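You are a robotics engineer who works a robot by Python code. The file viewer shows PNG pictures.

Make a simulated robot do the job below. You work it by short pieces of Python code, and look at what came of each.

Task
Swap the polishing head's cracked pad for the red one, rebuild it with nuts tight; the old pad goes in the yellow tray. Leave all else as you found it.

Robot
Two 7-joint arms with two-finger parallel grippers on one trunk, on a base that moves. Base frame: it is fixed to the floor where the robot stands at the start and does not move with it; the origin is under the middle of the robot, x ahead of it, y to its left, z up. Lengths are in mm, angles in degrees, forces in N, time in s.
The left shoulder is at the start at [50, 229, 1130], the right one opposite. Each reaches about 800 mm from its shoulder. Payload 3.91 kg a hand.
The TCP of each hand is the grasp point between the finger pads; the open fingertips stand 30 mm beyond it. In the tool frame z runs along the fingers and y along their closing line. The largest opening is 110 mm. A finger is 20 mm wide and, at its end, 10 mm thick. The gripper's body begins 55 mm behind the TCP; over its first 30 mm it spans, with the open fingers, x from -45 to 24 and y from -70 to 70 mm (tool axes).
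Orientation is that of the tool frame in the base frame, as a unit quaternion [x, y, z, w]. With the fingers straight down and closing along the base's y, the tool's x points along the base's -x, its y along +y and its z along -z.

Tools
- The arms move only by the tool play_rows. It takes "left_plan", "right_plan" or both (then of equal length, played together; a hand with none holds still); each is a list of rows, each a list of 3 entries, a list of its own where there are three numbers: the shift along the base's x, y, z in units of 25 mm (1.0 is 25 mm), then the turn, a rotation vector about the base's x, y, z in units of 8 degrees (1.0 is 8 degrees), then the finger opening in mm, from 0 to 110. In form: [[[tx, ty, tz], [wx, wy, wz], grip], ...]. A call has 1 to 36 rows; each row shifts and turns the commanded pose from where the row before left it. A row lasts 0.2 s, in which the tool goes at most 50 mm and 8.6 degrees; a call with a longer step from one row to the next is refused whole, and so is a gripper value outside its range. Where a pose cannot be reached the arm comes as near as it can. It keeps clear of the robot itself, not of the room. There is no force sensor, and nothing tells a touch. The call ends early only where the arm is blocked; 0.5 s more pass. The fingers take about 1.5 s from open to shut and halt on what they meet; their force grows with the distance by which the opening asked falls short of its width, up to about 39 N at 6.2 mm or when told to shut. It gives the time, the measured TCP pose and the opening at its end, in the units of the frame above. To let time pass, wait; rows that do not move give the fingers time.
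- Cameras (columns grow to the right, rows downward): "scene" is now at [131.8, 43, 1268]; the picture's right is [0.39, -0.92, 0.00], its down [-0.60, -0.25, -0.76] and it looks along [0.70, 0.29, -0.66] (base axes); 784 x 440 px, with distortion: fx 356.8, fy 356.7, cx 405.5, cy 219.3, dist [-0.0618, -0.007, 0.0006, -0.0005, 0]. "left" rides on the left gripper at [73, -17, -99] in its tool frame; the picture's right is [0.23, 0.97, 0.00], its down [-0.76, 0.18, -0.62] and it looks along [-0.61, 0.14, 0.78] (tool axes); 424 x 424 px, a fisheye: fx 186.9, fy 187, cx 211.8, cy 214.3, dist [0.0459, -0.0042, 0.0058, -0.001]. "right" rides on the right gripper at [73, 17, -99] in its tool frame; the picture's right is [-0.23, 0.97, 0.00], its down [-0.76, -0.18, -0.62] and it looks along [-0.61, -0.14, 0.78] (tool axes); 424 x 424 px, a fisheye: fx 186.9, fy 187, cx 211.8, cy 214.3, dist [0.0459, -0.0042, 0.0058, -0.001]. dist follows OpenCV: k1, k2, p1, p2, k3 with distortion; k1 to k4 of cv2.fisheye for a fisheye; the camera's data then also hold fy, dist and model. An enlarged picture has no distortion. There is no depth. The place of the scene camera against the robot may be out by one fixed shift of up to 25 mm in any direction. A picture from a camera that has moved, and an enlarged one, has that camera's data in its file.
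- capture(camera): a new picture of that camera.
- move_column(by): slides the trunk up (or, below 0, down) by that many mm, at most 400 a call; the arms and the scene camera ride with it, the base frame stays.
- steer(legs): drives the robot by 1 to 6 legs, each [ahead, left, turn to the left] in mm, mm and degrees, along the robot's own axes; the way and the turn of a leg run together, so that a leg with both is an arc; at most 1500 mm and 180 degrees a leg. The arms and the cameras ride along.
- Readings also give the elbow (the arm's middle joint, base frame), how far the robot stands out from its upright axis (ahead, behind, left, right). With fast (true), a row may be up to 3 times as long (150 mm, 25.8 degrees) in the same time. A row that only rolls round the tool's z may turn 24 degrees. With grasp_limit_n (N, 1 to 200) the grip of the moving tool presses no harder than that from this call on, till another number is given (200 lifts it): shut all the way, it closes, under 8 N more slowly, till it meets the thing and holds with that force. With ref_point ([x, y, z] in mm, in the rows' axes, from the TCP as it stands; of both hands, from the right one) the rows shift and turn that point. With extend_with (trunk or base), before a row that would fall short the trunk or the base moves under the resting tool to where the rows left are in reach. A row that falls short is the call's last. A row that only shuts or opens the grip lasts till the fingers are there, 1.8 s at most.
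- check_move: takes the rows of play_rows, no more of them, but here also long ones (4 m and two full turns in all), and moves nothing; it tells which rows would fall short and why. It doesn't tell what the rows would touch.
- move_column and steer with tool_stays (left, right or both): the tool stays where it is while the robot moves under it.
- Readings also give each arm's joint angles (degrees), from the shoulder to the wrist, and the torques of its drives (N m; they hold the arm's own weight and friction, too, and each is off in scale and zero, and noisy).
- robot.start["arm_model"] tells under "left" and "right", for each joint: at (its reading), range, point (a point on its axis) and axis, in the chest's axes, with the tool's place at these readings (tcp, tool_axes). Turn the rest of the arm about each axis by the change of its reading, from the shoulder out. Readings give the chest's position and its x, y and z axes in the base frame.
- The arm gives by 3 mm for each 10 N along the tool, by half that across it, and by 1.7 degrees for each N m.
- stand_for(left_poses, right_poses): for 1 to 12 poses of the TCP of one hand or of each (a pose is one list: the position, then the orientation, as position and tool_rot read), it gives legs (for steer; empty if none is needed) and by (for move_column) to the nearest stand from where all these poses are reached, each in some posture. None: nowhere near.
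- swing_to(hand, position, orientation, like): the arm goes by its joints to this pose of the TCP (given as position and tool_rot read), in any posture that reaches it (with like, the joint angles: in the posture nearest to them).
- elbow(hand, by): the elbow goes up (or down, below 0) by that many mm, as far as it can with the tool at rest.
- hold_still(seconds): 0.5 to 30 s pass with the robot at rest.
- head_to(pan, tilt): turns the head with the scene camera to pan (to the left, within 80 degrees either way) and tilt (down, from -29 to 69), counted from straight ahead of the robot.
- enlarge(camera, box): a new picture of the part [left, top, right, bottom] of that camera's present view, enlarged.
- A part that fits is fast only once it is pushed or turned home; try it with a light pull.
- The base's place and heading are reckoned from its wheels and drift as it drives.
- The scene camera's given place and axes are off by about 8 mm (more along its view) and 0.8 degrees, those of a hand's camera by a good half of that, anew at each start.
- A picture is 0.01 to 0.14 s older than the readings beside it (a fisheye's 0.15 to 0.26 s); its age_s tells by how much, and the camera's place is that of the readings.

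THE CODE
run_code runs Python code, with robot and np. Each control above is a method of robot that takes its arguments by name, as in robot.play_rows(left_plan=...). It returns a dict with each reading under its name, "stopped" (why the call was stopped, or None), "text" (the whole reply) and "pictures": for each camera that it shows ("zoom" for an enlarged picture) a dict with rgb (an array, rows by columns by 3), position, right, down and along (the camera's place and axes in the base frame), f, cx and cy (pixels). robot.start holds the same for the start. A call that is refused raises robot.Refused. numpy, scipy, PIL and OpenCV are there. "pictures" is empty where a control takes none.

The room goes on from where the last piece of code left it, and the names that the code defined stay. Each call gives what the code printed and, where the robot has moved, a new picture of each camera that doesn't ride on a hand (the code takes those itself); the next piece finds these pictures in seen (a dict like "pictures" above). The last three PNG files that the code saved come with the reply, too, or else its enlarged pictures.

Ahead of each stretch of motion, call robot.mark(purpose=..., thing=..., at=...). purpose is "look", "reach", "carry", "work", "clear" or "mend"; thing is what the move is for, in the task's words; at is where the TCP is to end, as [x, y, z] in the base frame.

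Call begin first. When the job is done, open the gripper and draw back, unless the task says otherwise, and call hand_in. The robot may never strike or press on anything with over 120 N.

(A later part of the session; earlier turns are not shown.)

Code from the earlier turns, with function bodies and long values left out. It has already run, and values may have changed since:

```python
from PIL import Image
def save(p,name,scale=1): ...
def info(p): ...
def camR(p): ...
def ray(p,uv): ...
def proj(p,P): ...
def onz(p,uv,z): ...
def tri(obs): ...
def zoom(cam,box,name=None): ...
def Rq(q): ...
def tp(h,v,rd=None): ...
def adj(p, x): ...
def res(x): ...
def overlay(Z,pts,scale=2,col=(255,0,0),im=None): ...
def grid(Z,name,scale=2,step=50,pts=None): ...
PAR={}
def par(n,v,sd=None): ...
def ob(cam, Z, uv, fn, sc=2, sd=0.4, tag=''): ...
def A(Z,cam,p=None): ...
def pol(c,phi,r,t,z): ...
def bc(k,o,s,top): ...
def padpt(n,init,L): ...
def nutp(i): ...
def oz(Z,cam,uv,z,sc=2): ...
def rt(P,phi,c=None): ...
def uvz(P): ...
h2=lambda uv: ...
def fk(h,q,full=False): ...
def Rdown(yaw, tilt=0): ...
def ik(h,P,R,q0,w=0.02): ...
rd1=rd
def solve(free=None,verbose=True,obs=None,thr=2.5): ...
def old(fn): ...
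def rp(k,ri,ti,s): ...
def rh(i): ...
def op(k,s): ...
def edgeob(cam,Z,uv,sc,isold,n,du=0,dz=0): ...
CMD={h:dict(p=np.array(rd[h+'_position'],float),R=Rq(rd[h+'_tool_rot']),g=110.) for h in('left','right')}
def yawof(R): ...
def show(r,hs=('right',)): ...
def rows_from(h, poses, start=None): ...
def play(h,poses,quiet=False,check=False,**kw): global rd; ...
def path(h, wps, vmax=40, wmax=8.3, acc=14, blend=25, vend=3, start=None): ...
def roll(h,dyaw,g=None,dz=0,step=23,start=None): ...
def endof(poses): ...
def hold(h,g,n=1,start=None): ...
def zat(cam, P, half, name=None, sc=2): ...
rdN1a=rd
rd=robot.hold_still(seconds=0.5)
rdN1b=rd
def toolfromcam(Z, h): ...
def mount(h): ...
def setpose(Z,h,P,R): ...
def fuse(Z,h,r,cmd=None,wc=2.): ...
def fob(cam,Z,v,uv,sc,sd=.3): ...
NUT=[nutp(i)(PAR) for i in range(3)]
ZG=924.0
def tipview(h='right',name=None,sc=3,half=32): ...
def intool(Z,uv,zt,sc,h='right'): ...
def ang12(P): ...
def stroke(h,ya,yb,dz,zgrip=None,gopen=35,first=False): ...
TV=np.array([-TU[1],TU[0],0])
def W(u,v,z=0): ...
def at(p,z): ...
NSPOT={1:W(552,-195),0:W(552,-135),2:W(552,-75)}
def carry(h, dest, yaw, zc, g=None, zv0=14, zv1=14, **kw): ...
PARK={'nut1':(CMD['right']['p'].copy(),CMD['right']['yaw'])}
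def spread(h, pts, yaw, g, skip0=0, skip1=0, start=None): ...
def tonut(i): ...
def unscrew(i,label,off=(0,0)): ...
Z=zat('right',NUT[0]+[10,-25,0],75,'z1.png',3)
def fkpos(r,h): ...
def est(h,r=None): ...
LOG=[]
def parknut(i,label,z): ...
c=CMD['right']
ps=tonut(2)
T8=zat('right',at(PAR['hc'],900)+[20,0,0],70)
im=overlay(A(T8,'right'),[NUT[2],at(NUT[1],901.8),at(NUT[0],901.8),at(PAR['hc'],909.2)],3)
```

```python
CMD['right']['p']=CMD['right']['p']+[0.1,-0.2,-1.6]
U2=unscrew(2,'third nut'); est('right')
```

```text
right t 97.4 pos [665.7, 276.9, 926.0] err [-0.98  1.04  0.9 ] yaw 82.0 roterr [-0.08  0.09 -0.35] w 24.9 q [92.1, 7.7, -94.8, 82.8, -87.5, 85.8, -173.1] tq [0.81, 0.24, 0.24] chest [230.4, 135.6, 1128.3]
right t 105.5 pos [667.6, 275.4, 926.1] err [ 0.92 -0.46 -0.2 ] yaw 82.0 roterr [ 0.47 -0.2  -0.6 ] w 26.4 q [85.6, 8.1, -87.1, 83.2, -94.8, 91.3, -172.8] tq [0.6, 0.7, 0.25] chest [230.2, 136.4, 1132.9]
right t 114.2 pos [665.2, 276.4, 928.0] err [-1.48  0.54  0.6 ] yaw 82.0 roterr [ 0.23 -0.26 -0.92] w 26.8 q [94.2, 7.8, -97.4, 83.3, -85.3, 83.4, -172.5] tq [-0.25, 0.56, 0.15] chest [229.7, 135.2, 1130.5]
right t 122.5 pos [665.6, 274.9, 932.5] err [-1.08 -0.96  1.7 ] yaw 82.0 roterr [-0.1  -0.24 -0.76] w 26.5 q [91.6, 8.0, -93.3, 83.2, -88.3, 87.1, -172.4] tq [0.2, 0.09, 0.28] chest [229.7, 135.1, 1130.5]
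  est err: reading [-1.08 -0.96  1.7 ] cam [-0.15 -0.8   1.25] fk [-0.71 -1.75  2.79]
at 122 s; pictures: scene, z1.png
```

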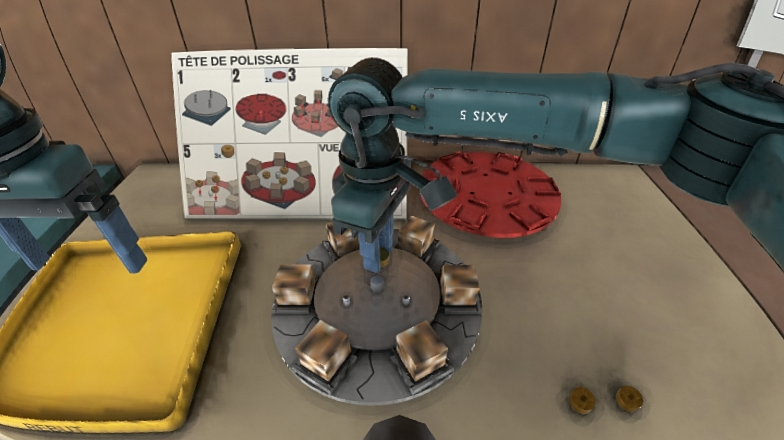

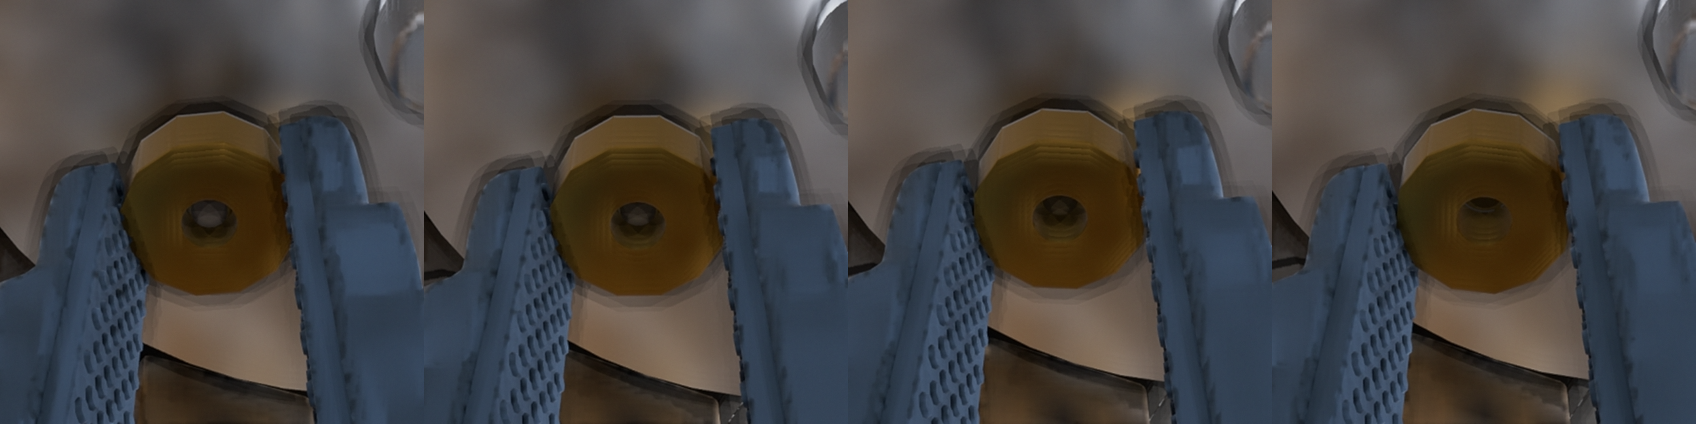

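```python
CMD['right']['p']=CMD['right']['p']+[-0.5,-0.8,1.5]
parknut(2,'third nut',857.0)
T6=tipview(name='z1.png',sc=1)
```

```text
right t 122.7 pos [665.6, 274.9, 932.5] err [111.85 214.13  75.5 ] yaw -40.0 roterr [ -0.23  -0.21 121.24] w 26.5 q [91.6, 8.0, -93.3, 83.3, -88.3, 87.0, -172.3] tq [0.36, 0.13, 0.28] chest [229.8, 135.0, 1130.5]
  est err: reading [111.85 214.13  75.5 ] cam [112.74 214.25  75.1 ] fk [111.79 213.55  76.52]
Traceback (most recent call last):
  File "code41", line 3, in <module>
    T6=tipview(name='z1.png',sc=1)
  File "code25", line 6, in tipview
    c=CMD[h]; Z=zat(h,c['p']+c['R']@[0,0,22],half,name,sc); return fuse(Z,h,rd,c['p'])
                ~~~^^^^^^^^^^^^^^^^^^^^^^^^^^^^^^^^^^^^^^^
  File "code19", line 10, in zat
    Z=zoom(cam,np.round(b));
  File "code4", line 37, in zoom
    z=robot.enlarge(camera=cam,box=[int(b) for b in box])['pictures']['zoom']
      ~~~~~~~~~~~~~^^^^^^^^^^^^^^^^^^^^^^^^^^^^^^^^^^^^^^
Refused: -50 is not a number from 0 to 424
at 123 s; pictures: scene
```

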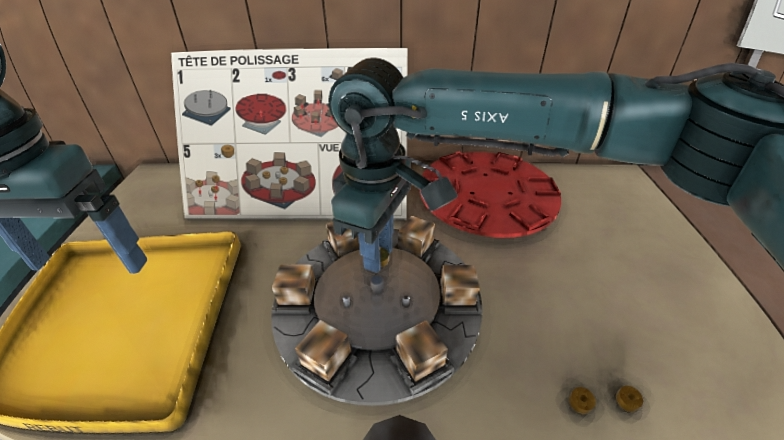

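```python
print(rd['text']); print({k:v for k,v in rd.items() if k not in('text','pictures')})
```

```text
t: 122.7
left_position: [508.0, 545.9, 1013.0]
left_tool_rot: [-0.119, 0.993, 0.0, 0.0]
left_gripper_width: 110.1
left_joint angles: [-21.9, 117.6, 23.6, 119.6, 112.1, -77.1, 37.9]
left_joint torques: [10.34, 5.99, 4.07, -1.73, -0.06, -0.04, -0.04]
left_elbow: [228.4, 650.1, 1263.4]
right_position: [665.6, 274.9, 932.5]
right_tool_rot: [-0.651, 0.759, -0.001, 0.002]
right_gripper_width: 26.5
right_joint angles: [91.6, 8.0, -93.3, 83.3, -88.3, 87.0, -172.3]
right_joint torques: [17.33, 0.7, 6.34, 0.78, 0.36, 0.13, 0.28]
right_elbow: [639.7, -22.4, 1138.0]
right hand out of reach, approached as far as the arm can: row 1 (row 1: joint 7 at its end (1 is at the shoulder); short by 11.0 mm and 1.0 degrees)
right joints allow a turn about the tool's z of: [360.0, 0.0]
trunk travel left (down, up): [-350.0, 153.0]
robot x, y, heading: [226.8, 132.7, 13.9]
stands out: [517.0, 295.0, 574.0, 309.0]
chest position: [229.8, 135.0, 1130.5]
chest axes: [[0.9717, 0.2361, -0.0003], [-0.2361, 0.9717, -0.0001], [0.0002, 0.0002, 1.0]]
head pan, tilt: [0.0, 39.9]
{'stopped': None, 't': 122.7, 'left_position': [508.0, 545.9, 1013.0], 'left_tool_rot': [-0.119, 0.993, 0.0, 0.0], 'left_gripper_width': 110.1, 'left_joint angles': [-21.9, 117.6, 23.6, 119.6, 112.1, -77.1, 37.9], 'left_joint torques': [10.34, 5.99, 4.07, -1.73, -0.06, -0.04, -0.04], 'left_elbow': [228.4, 650.1, 1263.4], 'right_position': [665.6, 274.9, 932.5], 'right_tool_rot': [-0.651, 0.759, -0.001, 0.002], 'right_gripper_width': 26.5, 'right_joint angles': [91.6, 8.0, -93.3, 83.3, -88.3, 87.0, -172.3], 'right_joint torques': [17.33, 0.7, 6.34, 0.78, 0.36, 0.13, 0.28], 'right_elbow': [639.7, -22.4, 1138.0], 'right hand out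 of reach, approached as far as the arm can': 'row 1 (row 1: joint 7 at its end (1 is at the shoulder); short by 11.0 mm and 1.0 degrees)', "right joints allow a turn about the tool's z of": [360.0, 0.0], 'trunk travel left (down, up)': [-350.0, 153.0], 'robot x, y, heading': [226.8, 132.7, 13.9], 'stands out': [517.0, 295.0, 574.0, 309.0], 'chest position': [229.8, 135.0, 1130.5], 'chest axes': [[0.9717, 0.2361, -0.0003], [-0.2361, 0.9717, -0.0001], [0.0002, 0.0002, 1.0]], 'head pan, tilt': [0.0, 39.9]}
at 123 s; pictures: none, as the robot has not moved
```

```python
def resync(h,yaw_hint=None):
    F=robot.capture(camera=h)['pictures'][h]
    P=(np.array(rd[h+'_position'])+toolfromcam(F,h)[0])/2; R=Rq(rd[h+'_tool_rot']); y=yawof(R)
    yh=CMD[h]['yaw'] if yaw_hint is None else yaw_hint
    y+=360*round((yh-y)/360); CMD[h].update(p=P,R=R,yaw=y); print('resync',h,P,y)
def play(h,poses,quiet=False,check=False,**kw):
    global rd
    if check:
        rows,_=rows_from(h,poses[:36]); print(robot.check_move(**{h+'_plan':rows})['text']); return
    for i in range(0,len(poses),36):
        rows,end=rows_from(h,poses[i:i+36])
        rd=robot.play_rows(**{h+'_plan':rows},**kw); CMD[h]=end
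        extra=[k for k in rd if k not in BASEKEYS]
        if extra: print({k:rd[k] for k in extra})
        if rd.get('stopped') or any('out of reach' in k or 'block' in k for k in extra): print(rd['text']); raise RuntimeError('stopped')
    if not quiet: show(rd,(h,))
    return rd
BASEKEYS=set(rd1.keys())|{'pictures'}
resync('right',82)
dest=at(NSPOT[2],857.0); c=CMD['right']
ps=path('right',[(at(c['p'],972),c['yaw']-14,0),(at(W(590,-40),972),5,0),(at(dest,905),-30,0),(dest,-30,0)],blend=22)
play('right',ps,check=True)
robot.mark(purpose='carry',thing='third nut',at=dest.tolist())
play('right',ps+hold('right',0,1,endof(ps))); est('right')
T6=tipview(name='z1.png',sc=1)
```

```text
resync right [666.04 274.96 932.3 ] 81.24008389965606
every row is in reach
{"right joints allow a turn about the tool's z of": [220.0, -130.0]}
right t 126.6 pos [552.6, 60.7, 857.6] err [-1.15 -0.07  0.6 ] yaw -30.0 roterr [0.03 0.11 0.23] w 26.5 q [87.9, 47.1, -106.5, 135.0, -103.9, 78.3, -47.0] tq [-0.28, -0.27, 0.17] chest [230.2, 135.3, 1127.1]
  est err: reading [-1.15 -0.07  0.6 ] cam [-1.03  0.49  0.35] fk [-0.22 -1.26  1.1 ]
at 127 s; pictures: scene, z1.png
```

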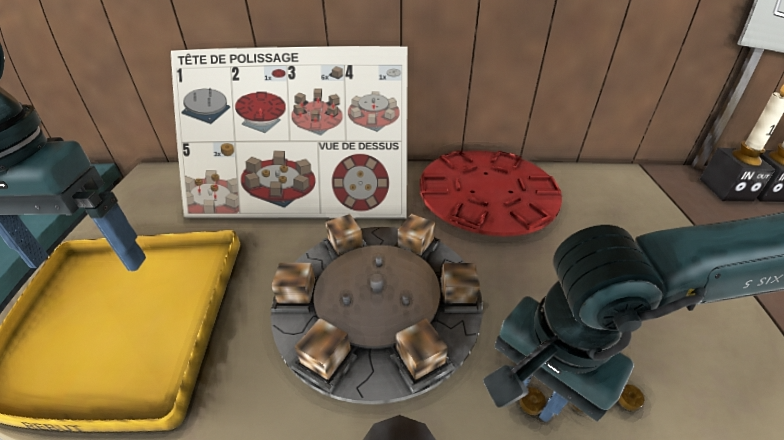

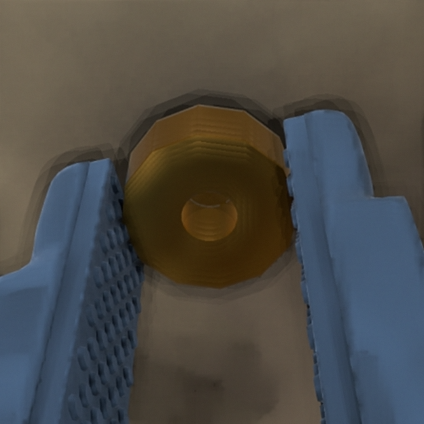

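```python
robot.mark(purpose='clear',thing='third nut',at=CMD['right']['p'].tolist())
play('right',hold('right',36,1),quiet=True); PARK['nut2']=(CMD['right']['p']+[-1,0,0.5],CMD['right']['yaw'])
CMD['right']['p']=CMD['right']['p']+[-0.6,0,0.4]
HC=PAR['hc'].copy(); YP=-166.
robot.mark(purpose='reach',thing='clamp plate',at=at(HC,923).tolist())
c=CMD['right']
ps=path('right',spread('right',[at(c['p'],900),at(W(575,-40),966),at(HC,966),at(HC,945)],YP,28,0,1),blend=25,wmax=8.4,acc=20)
play('right',ps+hold('right',28,2,endof(ps))); est('right')
P0=zat('right',at(HC,895),75); fuse(P0,'right',rd,CMD['right']['p'],1)
im=overlay(A(P0,'right'),[at(n,901.8) for n in NUT]+[at(HC,909.2)],3); Image.fromarray(im).save('z1.png')
PS0=zat('scene',at(HC,895),55); im=overlay(A(PS0,'scene'),[at(n,901.8) for n in NUT]+[at(HC,909.2)],2); Image.fromarray(im).save('z2.png')
```

```text
{"right joints allow a turn about the tool's z of": [220.0, -130.0]}
{"right joints allow a turn about the tool's z of": [90.0, -250.0]}
right t 131.6 pos [624.6, 264.4, 945.7] err [-1.46 -1.33  0.7 ] yaw -166.0 roterr [ 0.13 -0.1   0.14] w 28.5 q [96.6, 9.9, -96.9, 93.5, -84.0, 83.8, 82.4] tq [-0.3, -0.2, 0.21] chest [229.3, 136.7, 1132.2]
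  est err: reading [-1.46 -1.33  0.7 ] cam [ 0.36 -0.89 -0.35] fk [-1.55 -0.76  0.52]
at 132 s; pictures: scene, z1.png, z2.png
```

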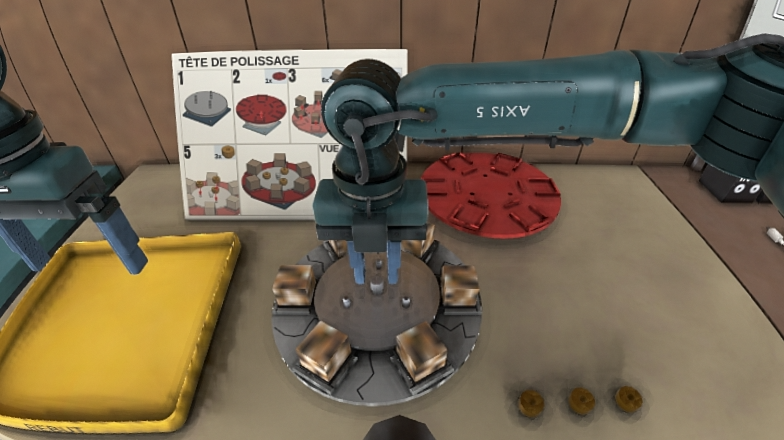

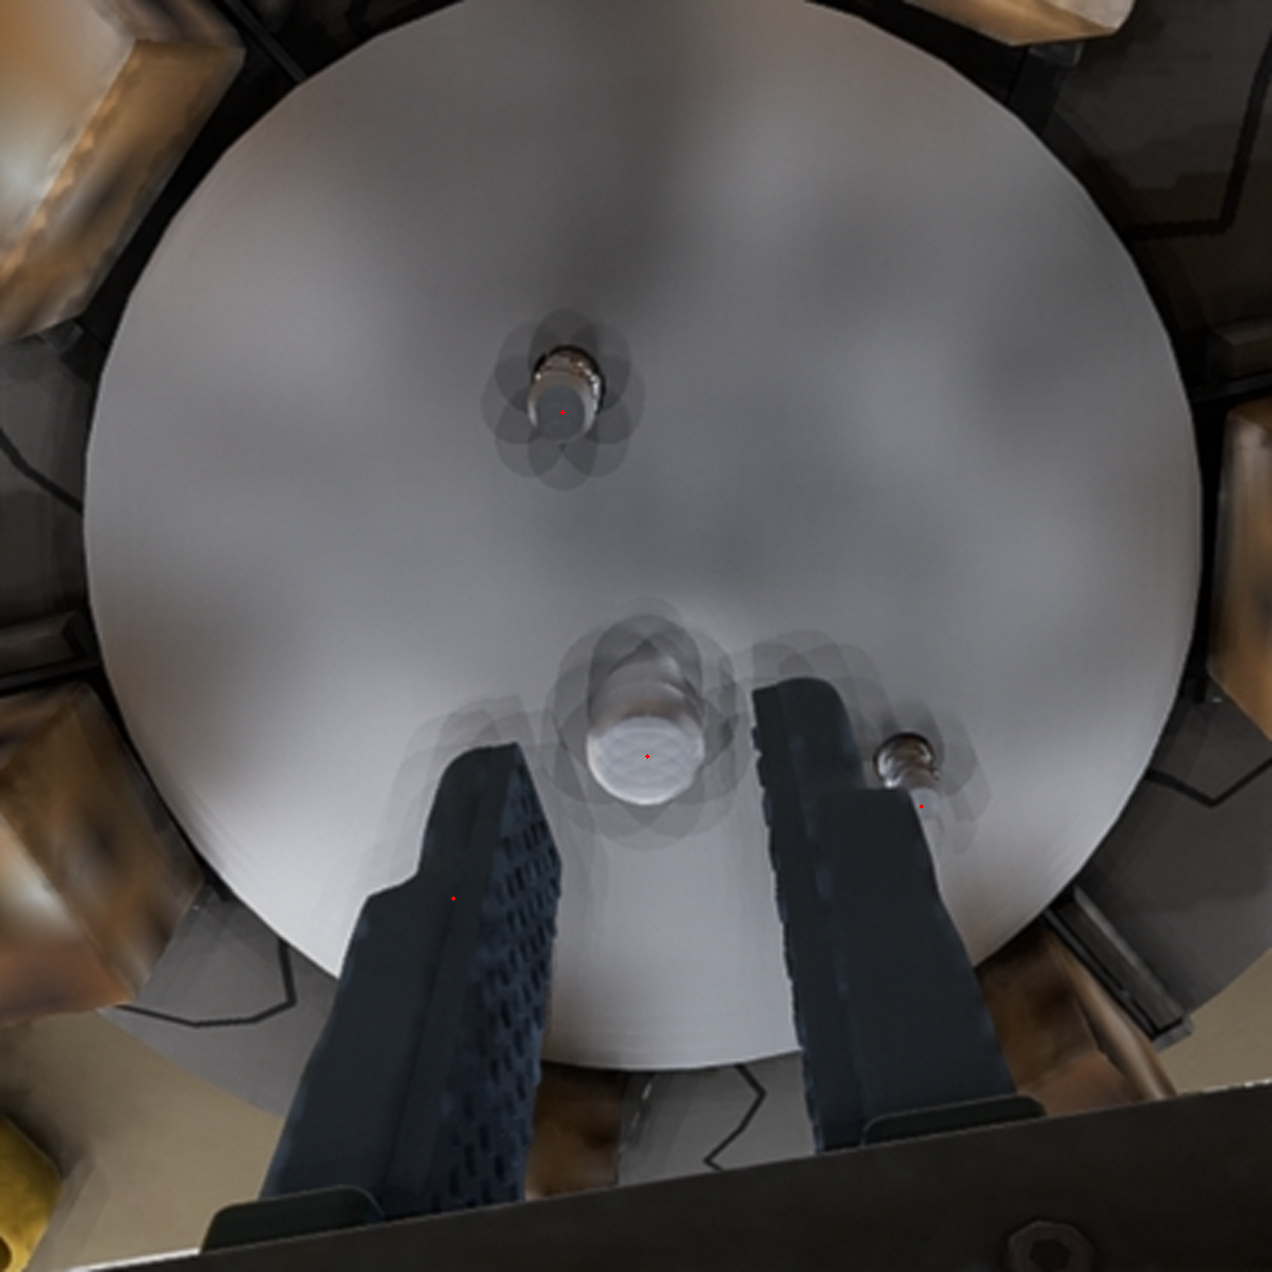

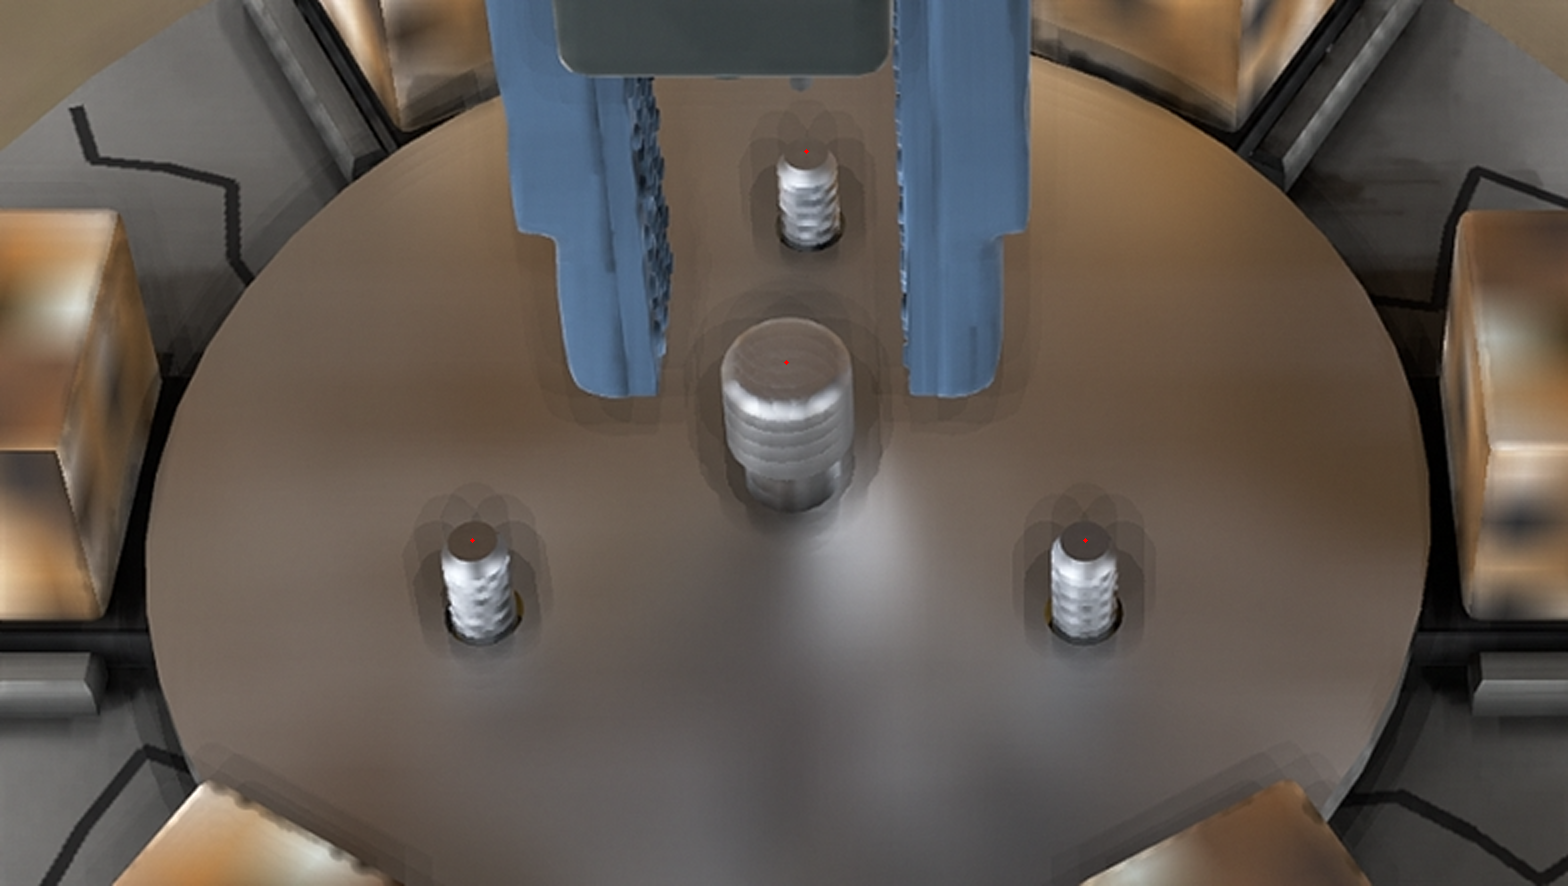

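```python
BASEKEYS|={"right joints allow a turn about the tool's z of","left joints allow a turn about the tool's z of"}
STUD=[at(n,901.8) for n in NUT]
CMD['right']['p']=P0['tool'][0]+[0,-0.2,0]
play('right',path('right',[(at(HC,923),YP,28)],vmax=15),quiet=True)
play('right',hold('right',0,1))
P1=zat('right',at(HC,895),75); fuse(P1,'right',rd,CMD['right']['p'],1); grid(P1,'z2.png',2)
PSPOT=W(600,-365)
robot.mark(purpose='carry',thing='clamp plate',at=at(PSPOT,859).tolist())
play('right',path('right',[(at(HC,968),YP,0)],vmax=16,acc=6,vend=8)); est('right')
P2=zat('right',at(HC,935),75); fuse(P2,'right',rd,CMD['right']['p'],1); grid(P2,'z1.png',2)
```

```text
right t 133.3 pos [625.9, 266.4, 922.8] err [-0.16  0.67 -0.2 ] yaw -166.0 roterr [ 0.03 -0.23  0.25] w 14.6 q [94.6, 9.4, -98.5, 92.8, -86.1, 82.0, 82.3] tq [0.07, -0.04, 0.24] chest [229.4, 136.7, 1132.1]
right t 134.7 pos [626.5, 265.8, 967.7] err [ 0.44  0.07 -0.3 ] yaw -166.0 roterr [ 0.13 -0.1   0.25] w 14.6 q [98.5, 9.8, -95.0, 92.8, -82.0, 86.0, 81.9] tq [-0.14, -0.05, 0.21] chest [229.4, 136.7, 1132.1]
  est err: reading [ 0.44  0.07 -0.3 ] cam [0.96 0.11 0.22] fk [-0.19  0.61  0.39]
at 135 s; pictures: scene, z2.png, z1.png
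```

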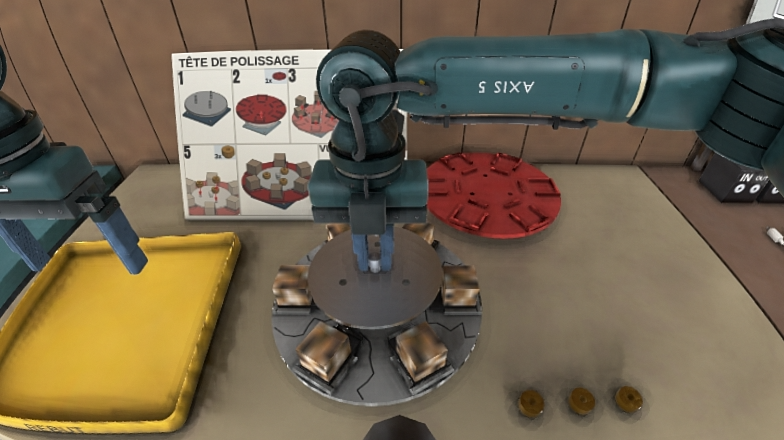

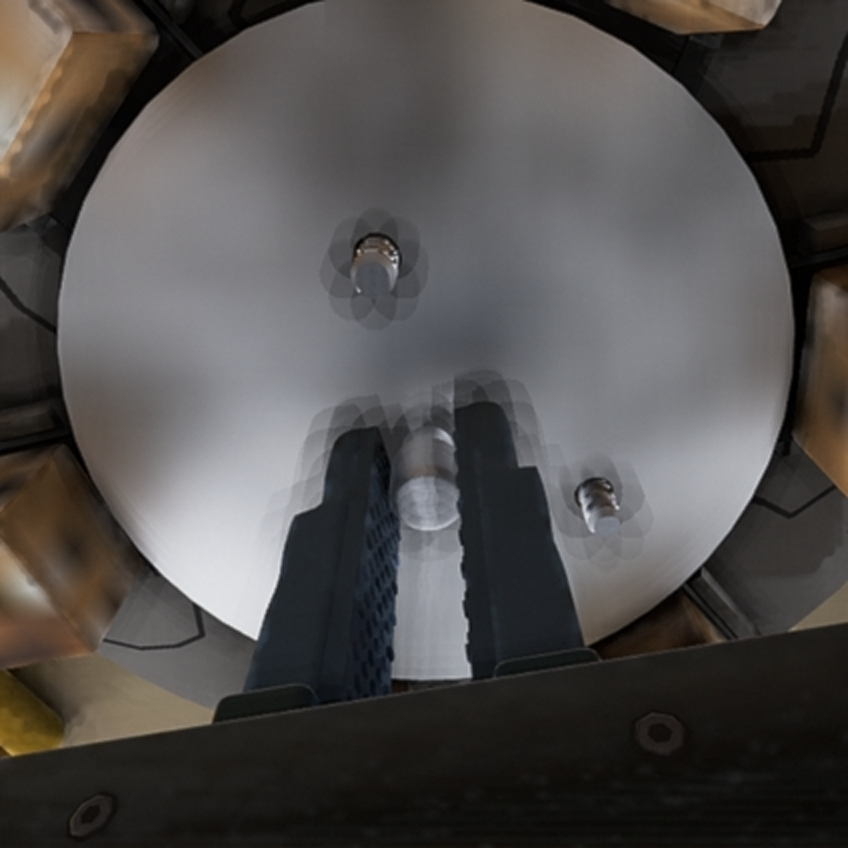

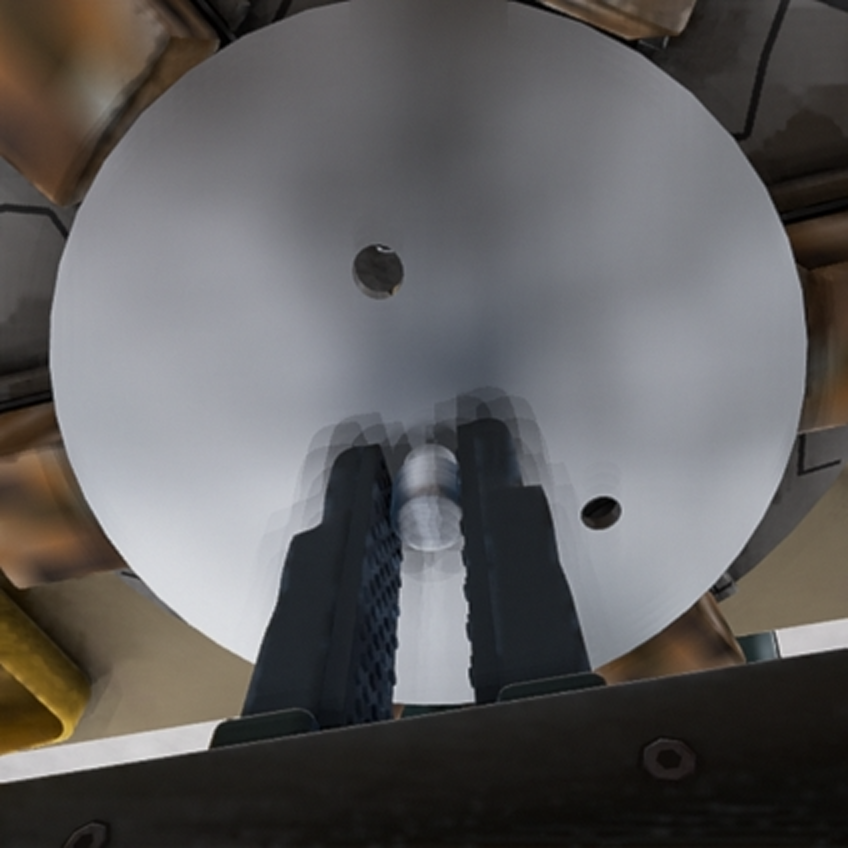

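```python
ps=path('right',[(W(635,-130,968),YP,0),(at(PSPOT,900),YP,0),(at(PSPOT,859.0),YP,0)],blend=35)
play('right',ps,check=True)
play('right',ps+hold('right',0,1,endof(ps))); est('right')
P3=zat('right',at(PSPOT,825),75); fuse(P3,'right',rd,CMD['right']['p'],1); grid(P3,'z1.png',2)
BS=zat('scene',at(HC,880),95); grid(BS,'z2.png',2)
```

```text
every row is in reach
right t 138.3 pos [671.3, -209.3, 858.9] err [ 0.82 -0.3  -0.1 ] yaw -166.0 roterr [ 0.13 -0.1   0.25] w 14.6 q [88.3, 89.3, -103.8, 112.5, -96.1, 75.4, 23.4] tq [-0.08, -0.15, 0.19] chest [229.3, 136.6, 1132.2]
  est err: reading [ 0.82 -0.3  -0.1 ] cam [ 0.25 -0.04  1.02] fk [-0.1   1.41  1.63]
at 138 s; pictures: scene, z1.png, z2.png
```

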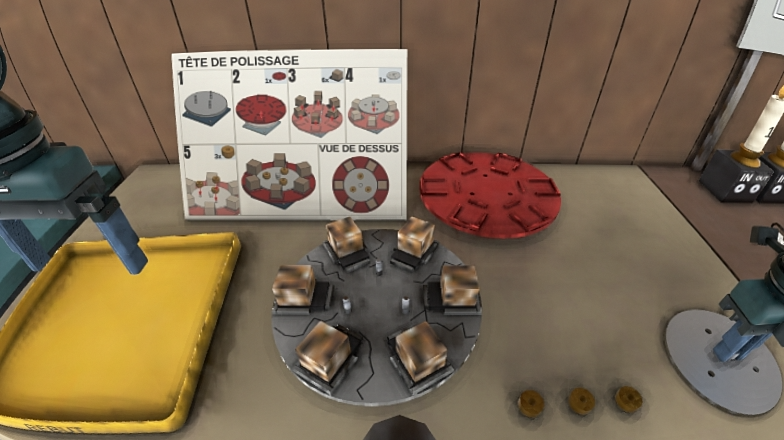

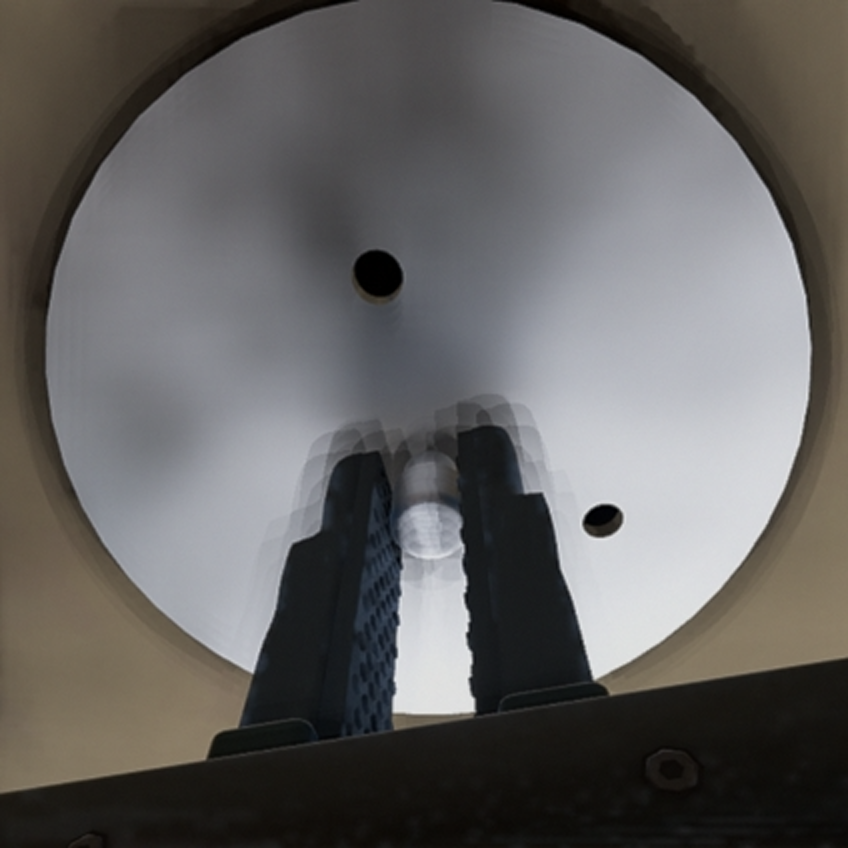

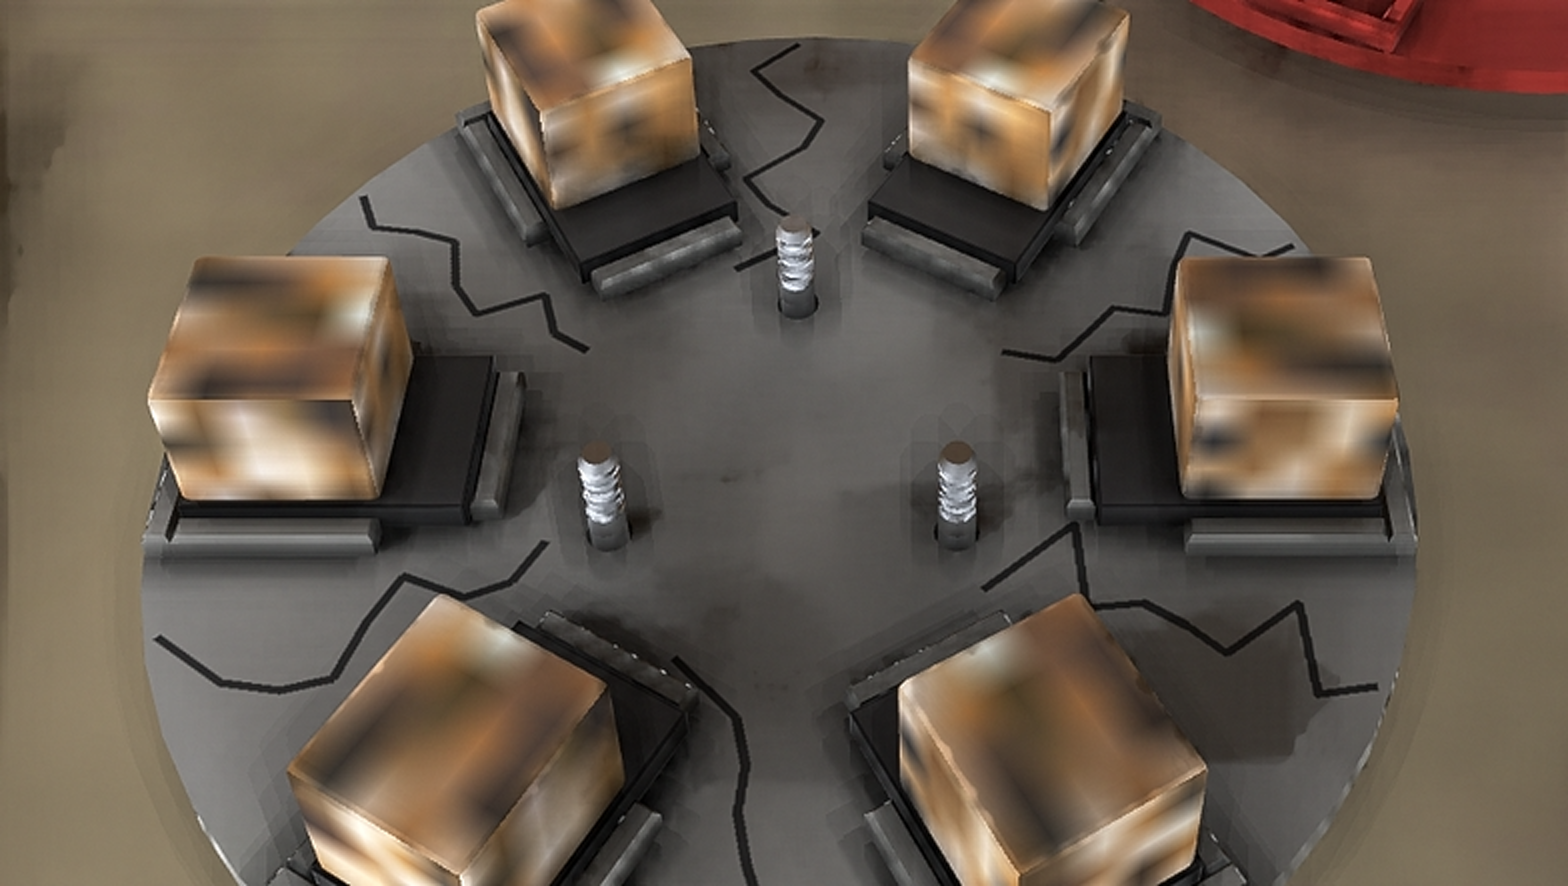

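```python
def track(h,gain=0.6,quiet=True):
    F=robot.capture(camera=h)['pictures'][h]
    e=(np.array(rd[h+'_position'])+toolfromcam(F,h)[0])/2-CMD[h]['p']
    CMD[h]['p']=CMD[h]['p']+gain*e
    if not quiet: print('  track',e)
    return e
robot.mark(purpose='clear',thing='clamp plate',at=CMD['right']['p'].tolist())
play('right',hold('right',30,1),quiet=True); track('right'); PARK['plate']=(CMD['right']['p'].copy(),YP)
HPHI=PAR['hphi'][0]; RB=103.1; ZB=921.
BYAW={5:HPHI-60,0:HPHI,1:HPHI+60,4:HPHI+60,3:HPHI,2:HPHI-60}
BPOS={k:pol(HC,HPHI+60*k,RB,0,ZB) for k in range(6)}
BSPOT={5:W(770,-300),0:W(695,-225),1:W(620,-225),4:W(620,-125),3:W(695,-125),2:W(770,-205)}
BN={5:'front right block',0:'right block',1:'back right block',4:'front left block',3:'left block',2:'back left block'}
def toblock(k,zc=962):
    c=CMD['right']; P=BPOS[k]
    d=(P-c['p'])[:2]; L=np.linalg.norm(d)
    # rise clear of the parked parts, climb to zc before the head
    v=c['p']@TV; f=np.clip((-75-v)/(d@TV[:2]),0.05,.8)
    pts=[at(c['p'],905),at(c['p'][:2]+d*f,zc),at(P,zc),P]
    robot.mark(purpose='reach',thing=BN[k],at=P.tolist())
    ps=path('right',spread('right',pts,BYAW[k],50,1,1),blend=20)
    play('right',ps,quiet=True); e=track('right'); 
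    play('right',hold('right',0,1)); print('   approach err',e)
    Z=tipview(half=55); return Z
BG={}
BG[5]=toblock(5); grid(BG[5],'z1.png',2)
```

```text
right t 143.4 pos [551.7, 195.5, 921.6] err [0.06 0.54 1.02] yaw -136.0 roterr [-0.15  0.06 -0.03] w 38.6 q [95.2, 19.8, -98.9, 118.2, -89.0, 81.5, 67.6] tq [-0.14, -0.16, 0.2] chest [229.3, 136.6, 1132.1]
   approach err [-0.39  1.37 -0.71]
at 143 s; pictures: scene, z1.png
```

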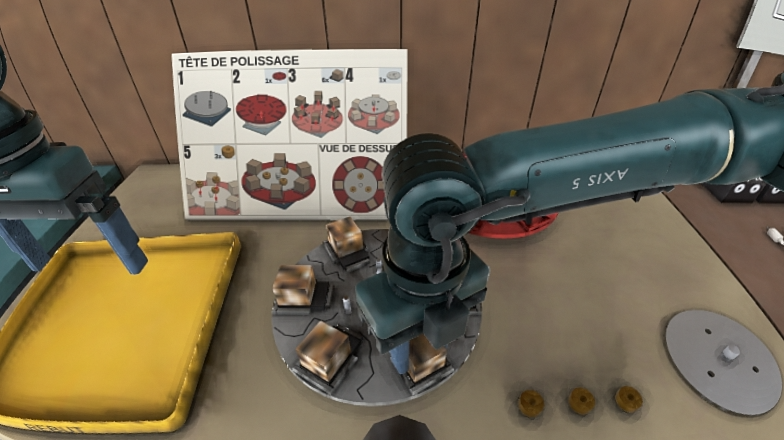

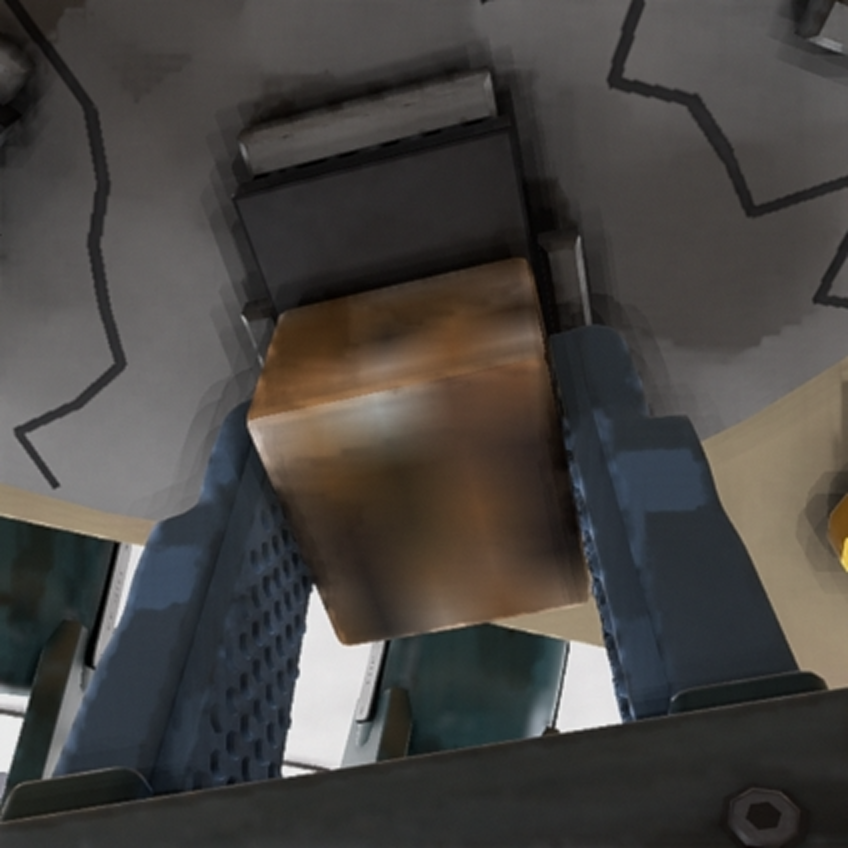

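```python
def parkblock(k,zc=972):
    c=CMD['right']; D=at(BSPOT[k],c['p'][2]-55.4)
    d=(D-c['p'])[:2]; v=c['p']@TV; f=np.clip((-75-v)/(d@TV[:2]),0.2,.85)
    pts=[at(c['p'],zc),at(c['p'][:2]+d*f,zc),at(D,925),D]
    robot.mark(purpose='carry',thing=BN[k],at=D.tolist())
    ps=path('right',spread('right',pts,HPHI,0,1,1),blend=20)
    play('right',ps); e=track('right'); print('   set-down err',e)
    Z0=tipview(half=55)
    robot.mark(purpose='clear',thing=BN[k],at=D.tolist())
    play('right',hold('right',50,1),quiet=True)
    PARK[k]=(CMD['right']['p'].copy(),HPHI)
    return Z0,tipview(half=55)
def strip(Zs,name): Image.fromarray(np.hstack([z['rgb'] for z in Zs])).save(name)
BP={}
BP[5]=parkblock(5)
BG[0]=toblock(0)
strip([BG[5],*BP[5],BG[0]],'z1.png')
```

```text
right t 147.0 pos [820.0, -105.1, 866.1] err [ 0.3  -0.29  0.92] yaw -76.0 roterr [ 0.    0.   -0.01] w 38.6 q [87.5, 55.7, -100.0, 79.7, -89.2, 78.0, -66.4] tq [0.2, -0.31, 0.25] chest [229.4, 136.1, 1130.7]
   set-down err [-0.6  -0.03 -0.01]
right t 151.4 pos [650.2, 166.2, 921.5] err [-0.53  0.19  0.86] yaw -76.0 roterr [0.   0.   0.08] w 38.4 q [93.1, 28.0, -97.2, 105.8, -88.8, 83.8, -12.9] tq [-0.13, -0.11, 0.24] chest [229.6, 136.1, 1131.0]
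   approach err [-0.4   0.53 -0.61]
at 151 s; pictures: scene, z1.png
```

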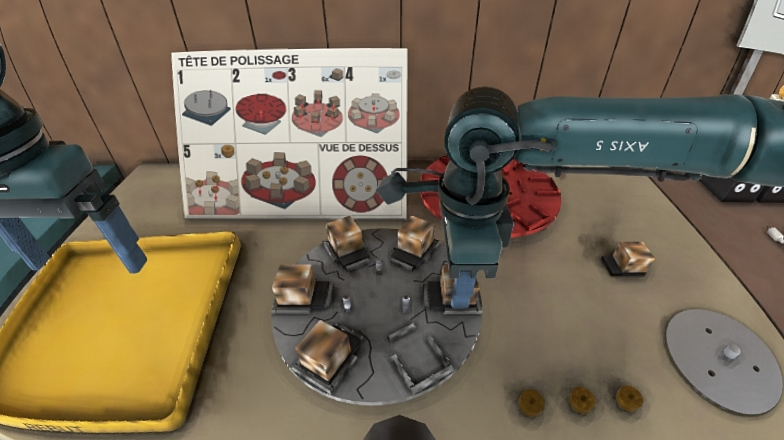

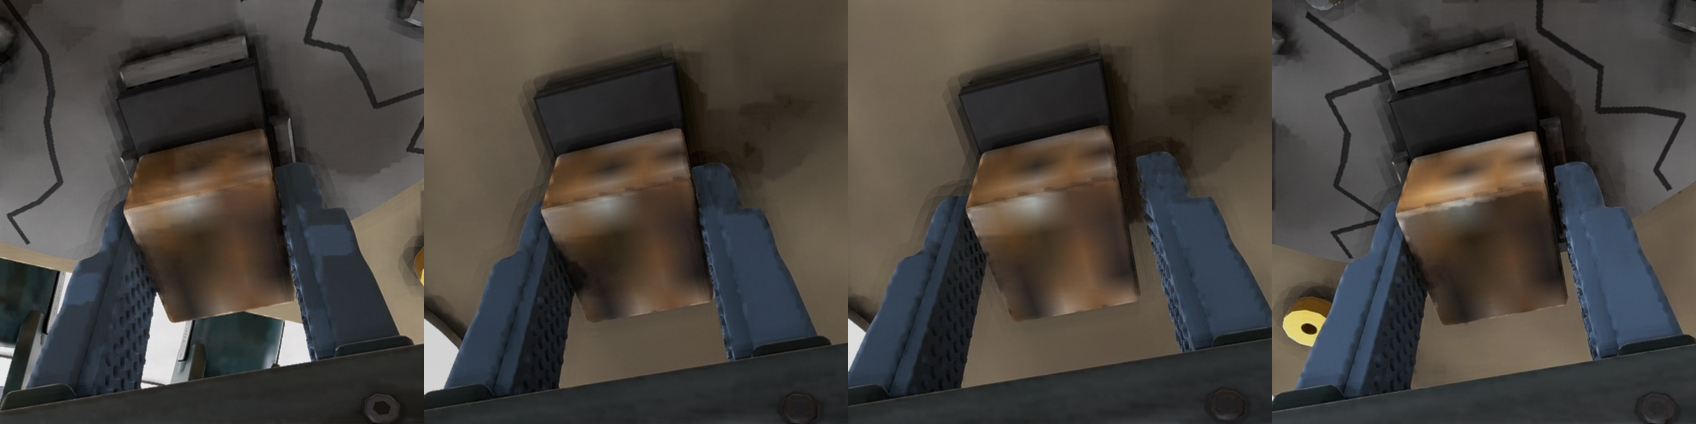

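```python
BP[0]=parkblock(0,zc=950)
BG[1]=toblock(1)
BP[1]=parkblock(1,zc=950)
BG[4]=toblock(4)
strip([BP[0][1],BG[1],BP[1][1],BG[4]],'z1.png')
```

```text
right t 154.1 pos [730.3, -50.5, 865.2] err [ 1.51 -0.32 -0.04] yaw -76.0 roterr [0.   0.   0.08] w 38.4 q [89.8, 60.7, -102.8, 104.7, -93.4, 77.6, -46.1] tq [-0.17, -0.06, 0.3] chest [229.3, 136.2, 1127.1]
   set-down err [ 1.07  0.04 -0.04]
right t 158.3 pos [724.3, 238.6, 921.6] err [-0.58  0.92  0.91] yaw -16.0 roterr [ 0.1  -0.13  0.04] w 38.6 q [91.4, 13.0, -95.2, 77.3, -87.7, 85.5, -86.2] tq [-0.11, -0.1, 0.21] chest [230.1, 134.8, 1128.5]
   approach err [-0.46  0.67 -0.51]
right t 161.2 pos [655.0, -69.2, 866.4] err [-1.02 -0.88  1.11] yaw -76.0 roterr [0.07 0.09 0.24] w 38.6 q [88.7, 71.3, -103.1, 122.0, -98.1, 78.1, -39.1] tq [-0.34, -0.17, 0.19] chest [230.0, 134.8, 1128.3]
   set-down err [-0.81 -0.33  0.8 ]
right t 166.0 pos [526.3, 293.1, 920.5] err [-0.58 -0.98 -0.35] yaw -16.0 roterr [0.26 0.19 0.28] w 38.4 q [93.5, 1.0, -96.3, 101.5, -87.8, 82.9, -50.3] tq [-0.18, -0.14, 0.22] chest [230.1, 134.8, 1128.8]
   approach err [-0.14 -0.19 -0.25]
at 166 s; pictures: scene, z1.png
```

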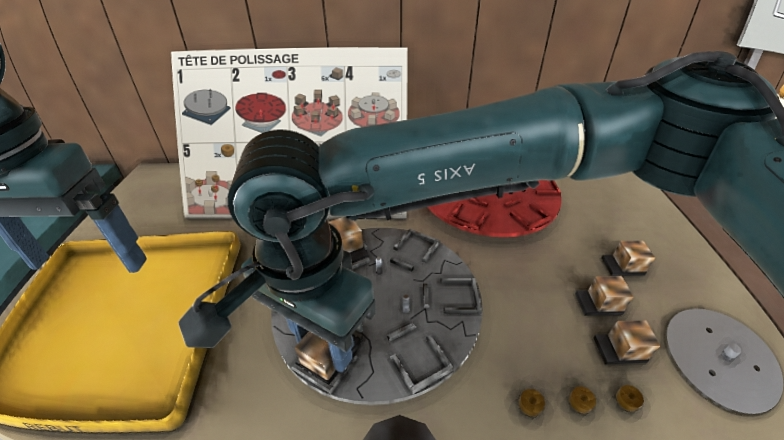

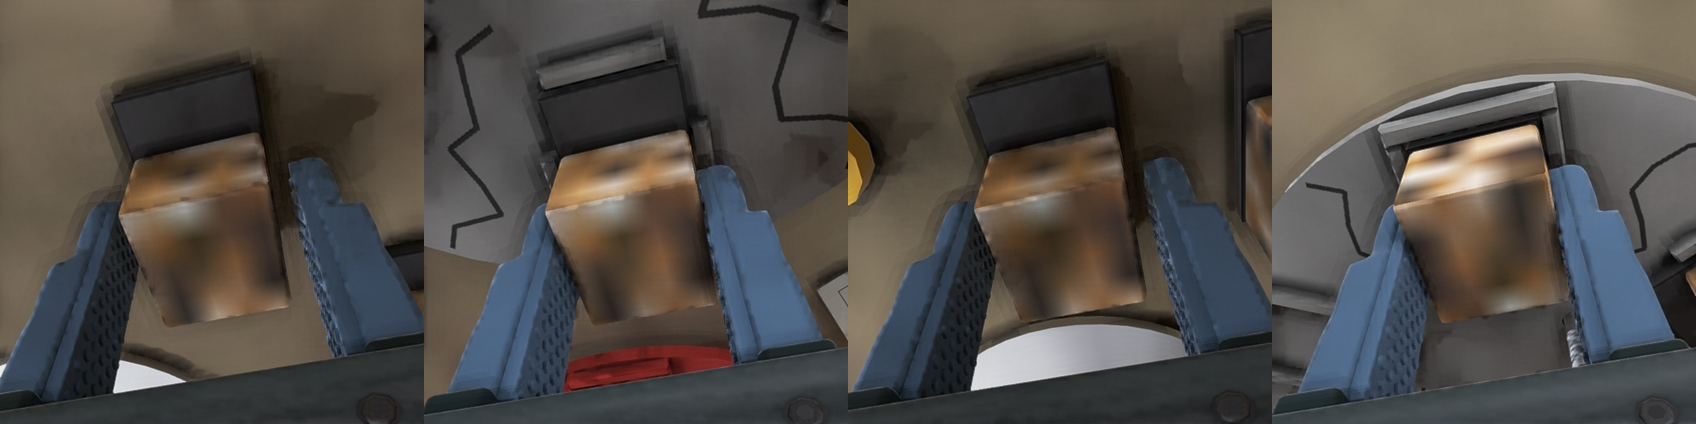

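```python
BP[4]=parkblock(4,zc=960)
c=CMD['right']; P=BPOS[3]
play('right',path('right',spread('right',[at(c['p'],905),W(630,-75,962),at(P,962),P],BYAW[3],50,1,1),blend=20),check=True)
print(uvz(np.array(rd['left_position'])),uvz(P))
strip([*BP[4]],'z1.png')
```

```text
right t 168.9 pos [631.3, 28.8, 864.9] err [-0.52  0.1  -0.55] yaw -76.0 roterr [0.14 0.18 0.08] w 38.4 q [88.9, 54.0, -104.1, 123.0, -98.7, 77.7, -20.5] tq [-0.24, -0.11, 0.27] chest [229.8, 135.7, 1129.9]
   set-down err [ 0.32  0.5  -0.48]
every row is in reach
[[ 624.76  406.74 1013.1 ]] [[671.79 209.48 921.  ]]
at 170 s; pictures: scene, z1.png
```

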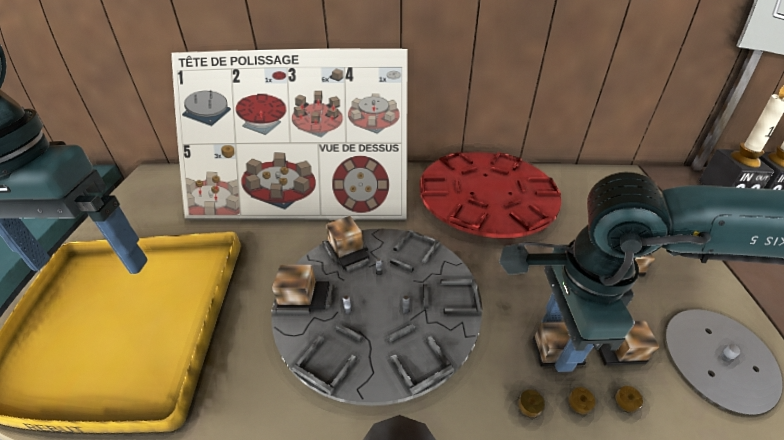

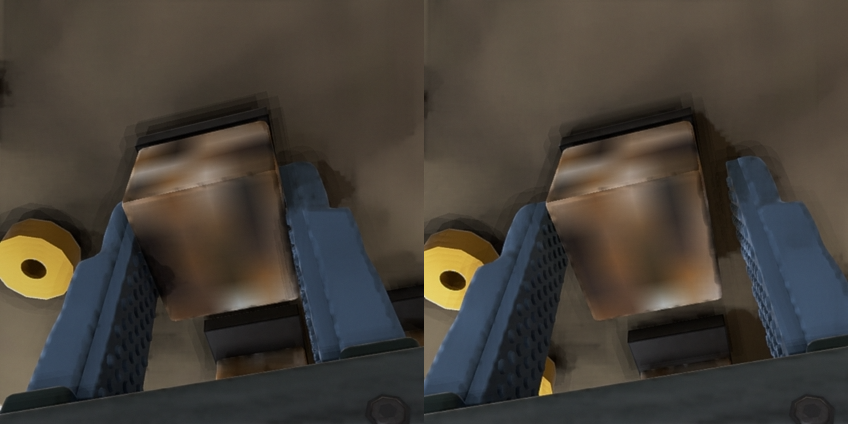

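```python
BG[3]=toblock(3)
BP[3]=parkblock(3,zc=960)
BG[2]=toblock(2)
BP[2]=parkblock(2,zc=960)
strip([BG[3],BP[3][1],BG[2],BP[2][1]],'z1.png')
OS=zat('scene',at(HC,875),120); grid(OS,'z2.png',2)
```

```text
right t 173.9 pos [601.6, 364.6, 921.3] err [ 0.09 -0.8   0.17] yaw -76.0 roterr [0.16 0.02 0.08] w 38.5 q [92.1, -9.3, -96.3, 72.7, -85.9, 84.1, -8.7] tq [-0.19, -0.11, 0.22] chest [229.7, 135.7, 1130.0]
   approach err [ 0.58 -0.64  0.22]
right t 177.0 pos [705.0, 47.0, 866.5] err [0.4  0.15 0.77] yaw -76.0 roterr [0.14 0.18 0.08] w 38.5 q [88.4, 47.2, -101.4, 106.3, -94.5, 78.1, -30.8] tq [-0.27, -0.2, 0.28] chest [229.5, 135.5, 1129.4]
   set-down err [ 0.13 -0.12  0.24]
right t 181.3 pos [700.4, 337.1, 921.3] err [ 0.24 -0.41  0.51] yaw -136.0 roterr [-0.04  0.11  0.07] w 38.4 q [92.2, -6.2, -98.2, 58.2, -83.6, 83.9, 33.6] tq [-0.21, -0.13, 0.2] chest [230.2, 136.7, 1131.9]
   approach err [-0.16  0.3  -0.36]
right t 184.8 pos [796.6, -13.8, 866.0] err [-0.12 -1.17  0.61] yaw -76.0 roterr [-0.02  0.16 -0.17] w 38.4 q [87.3, 47.8, -99.7, 85.9, -91.0, 78.4, -51.8] tq [-0.25, -0.2, 0.26] chest [230.4, 136.7, 1131.8]
   set-down err [-0.59 -0.83  0.75]
at 185 s; pictures: scene, z1.png, z2.png
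```

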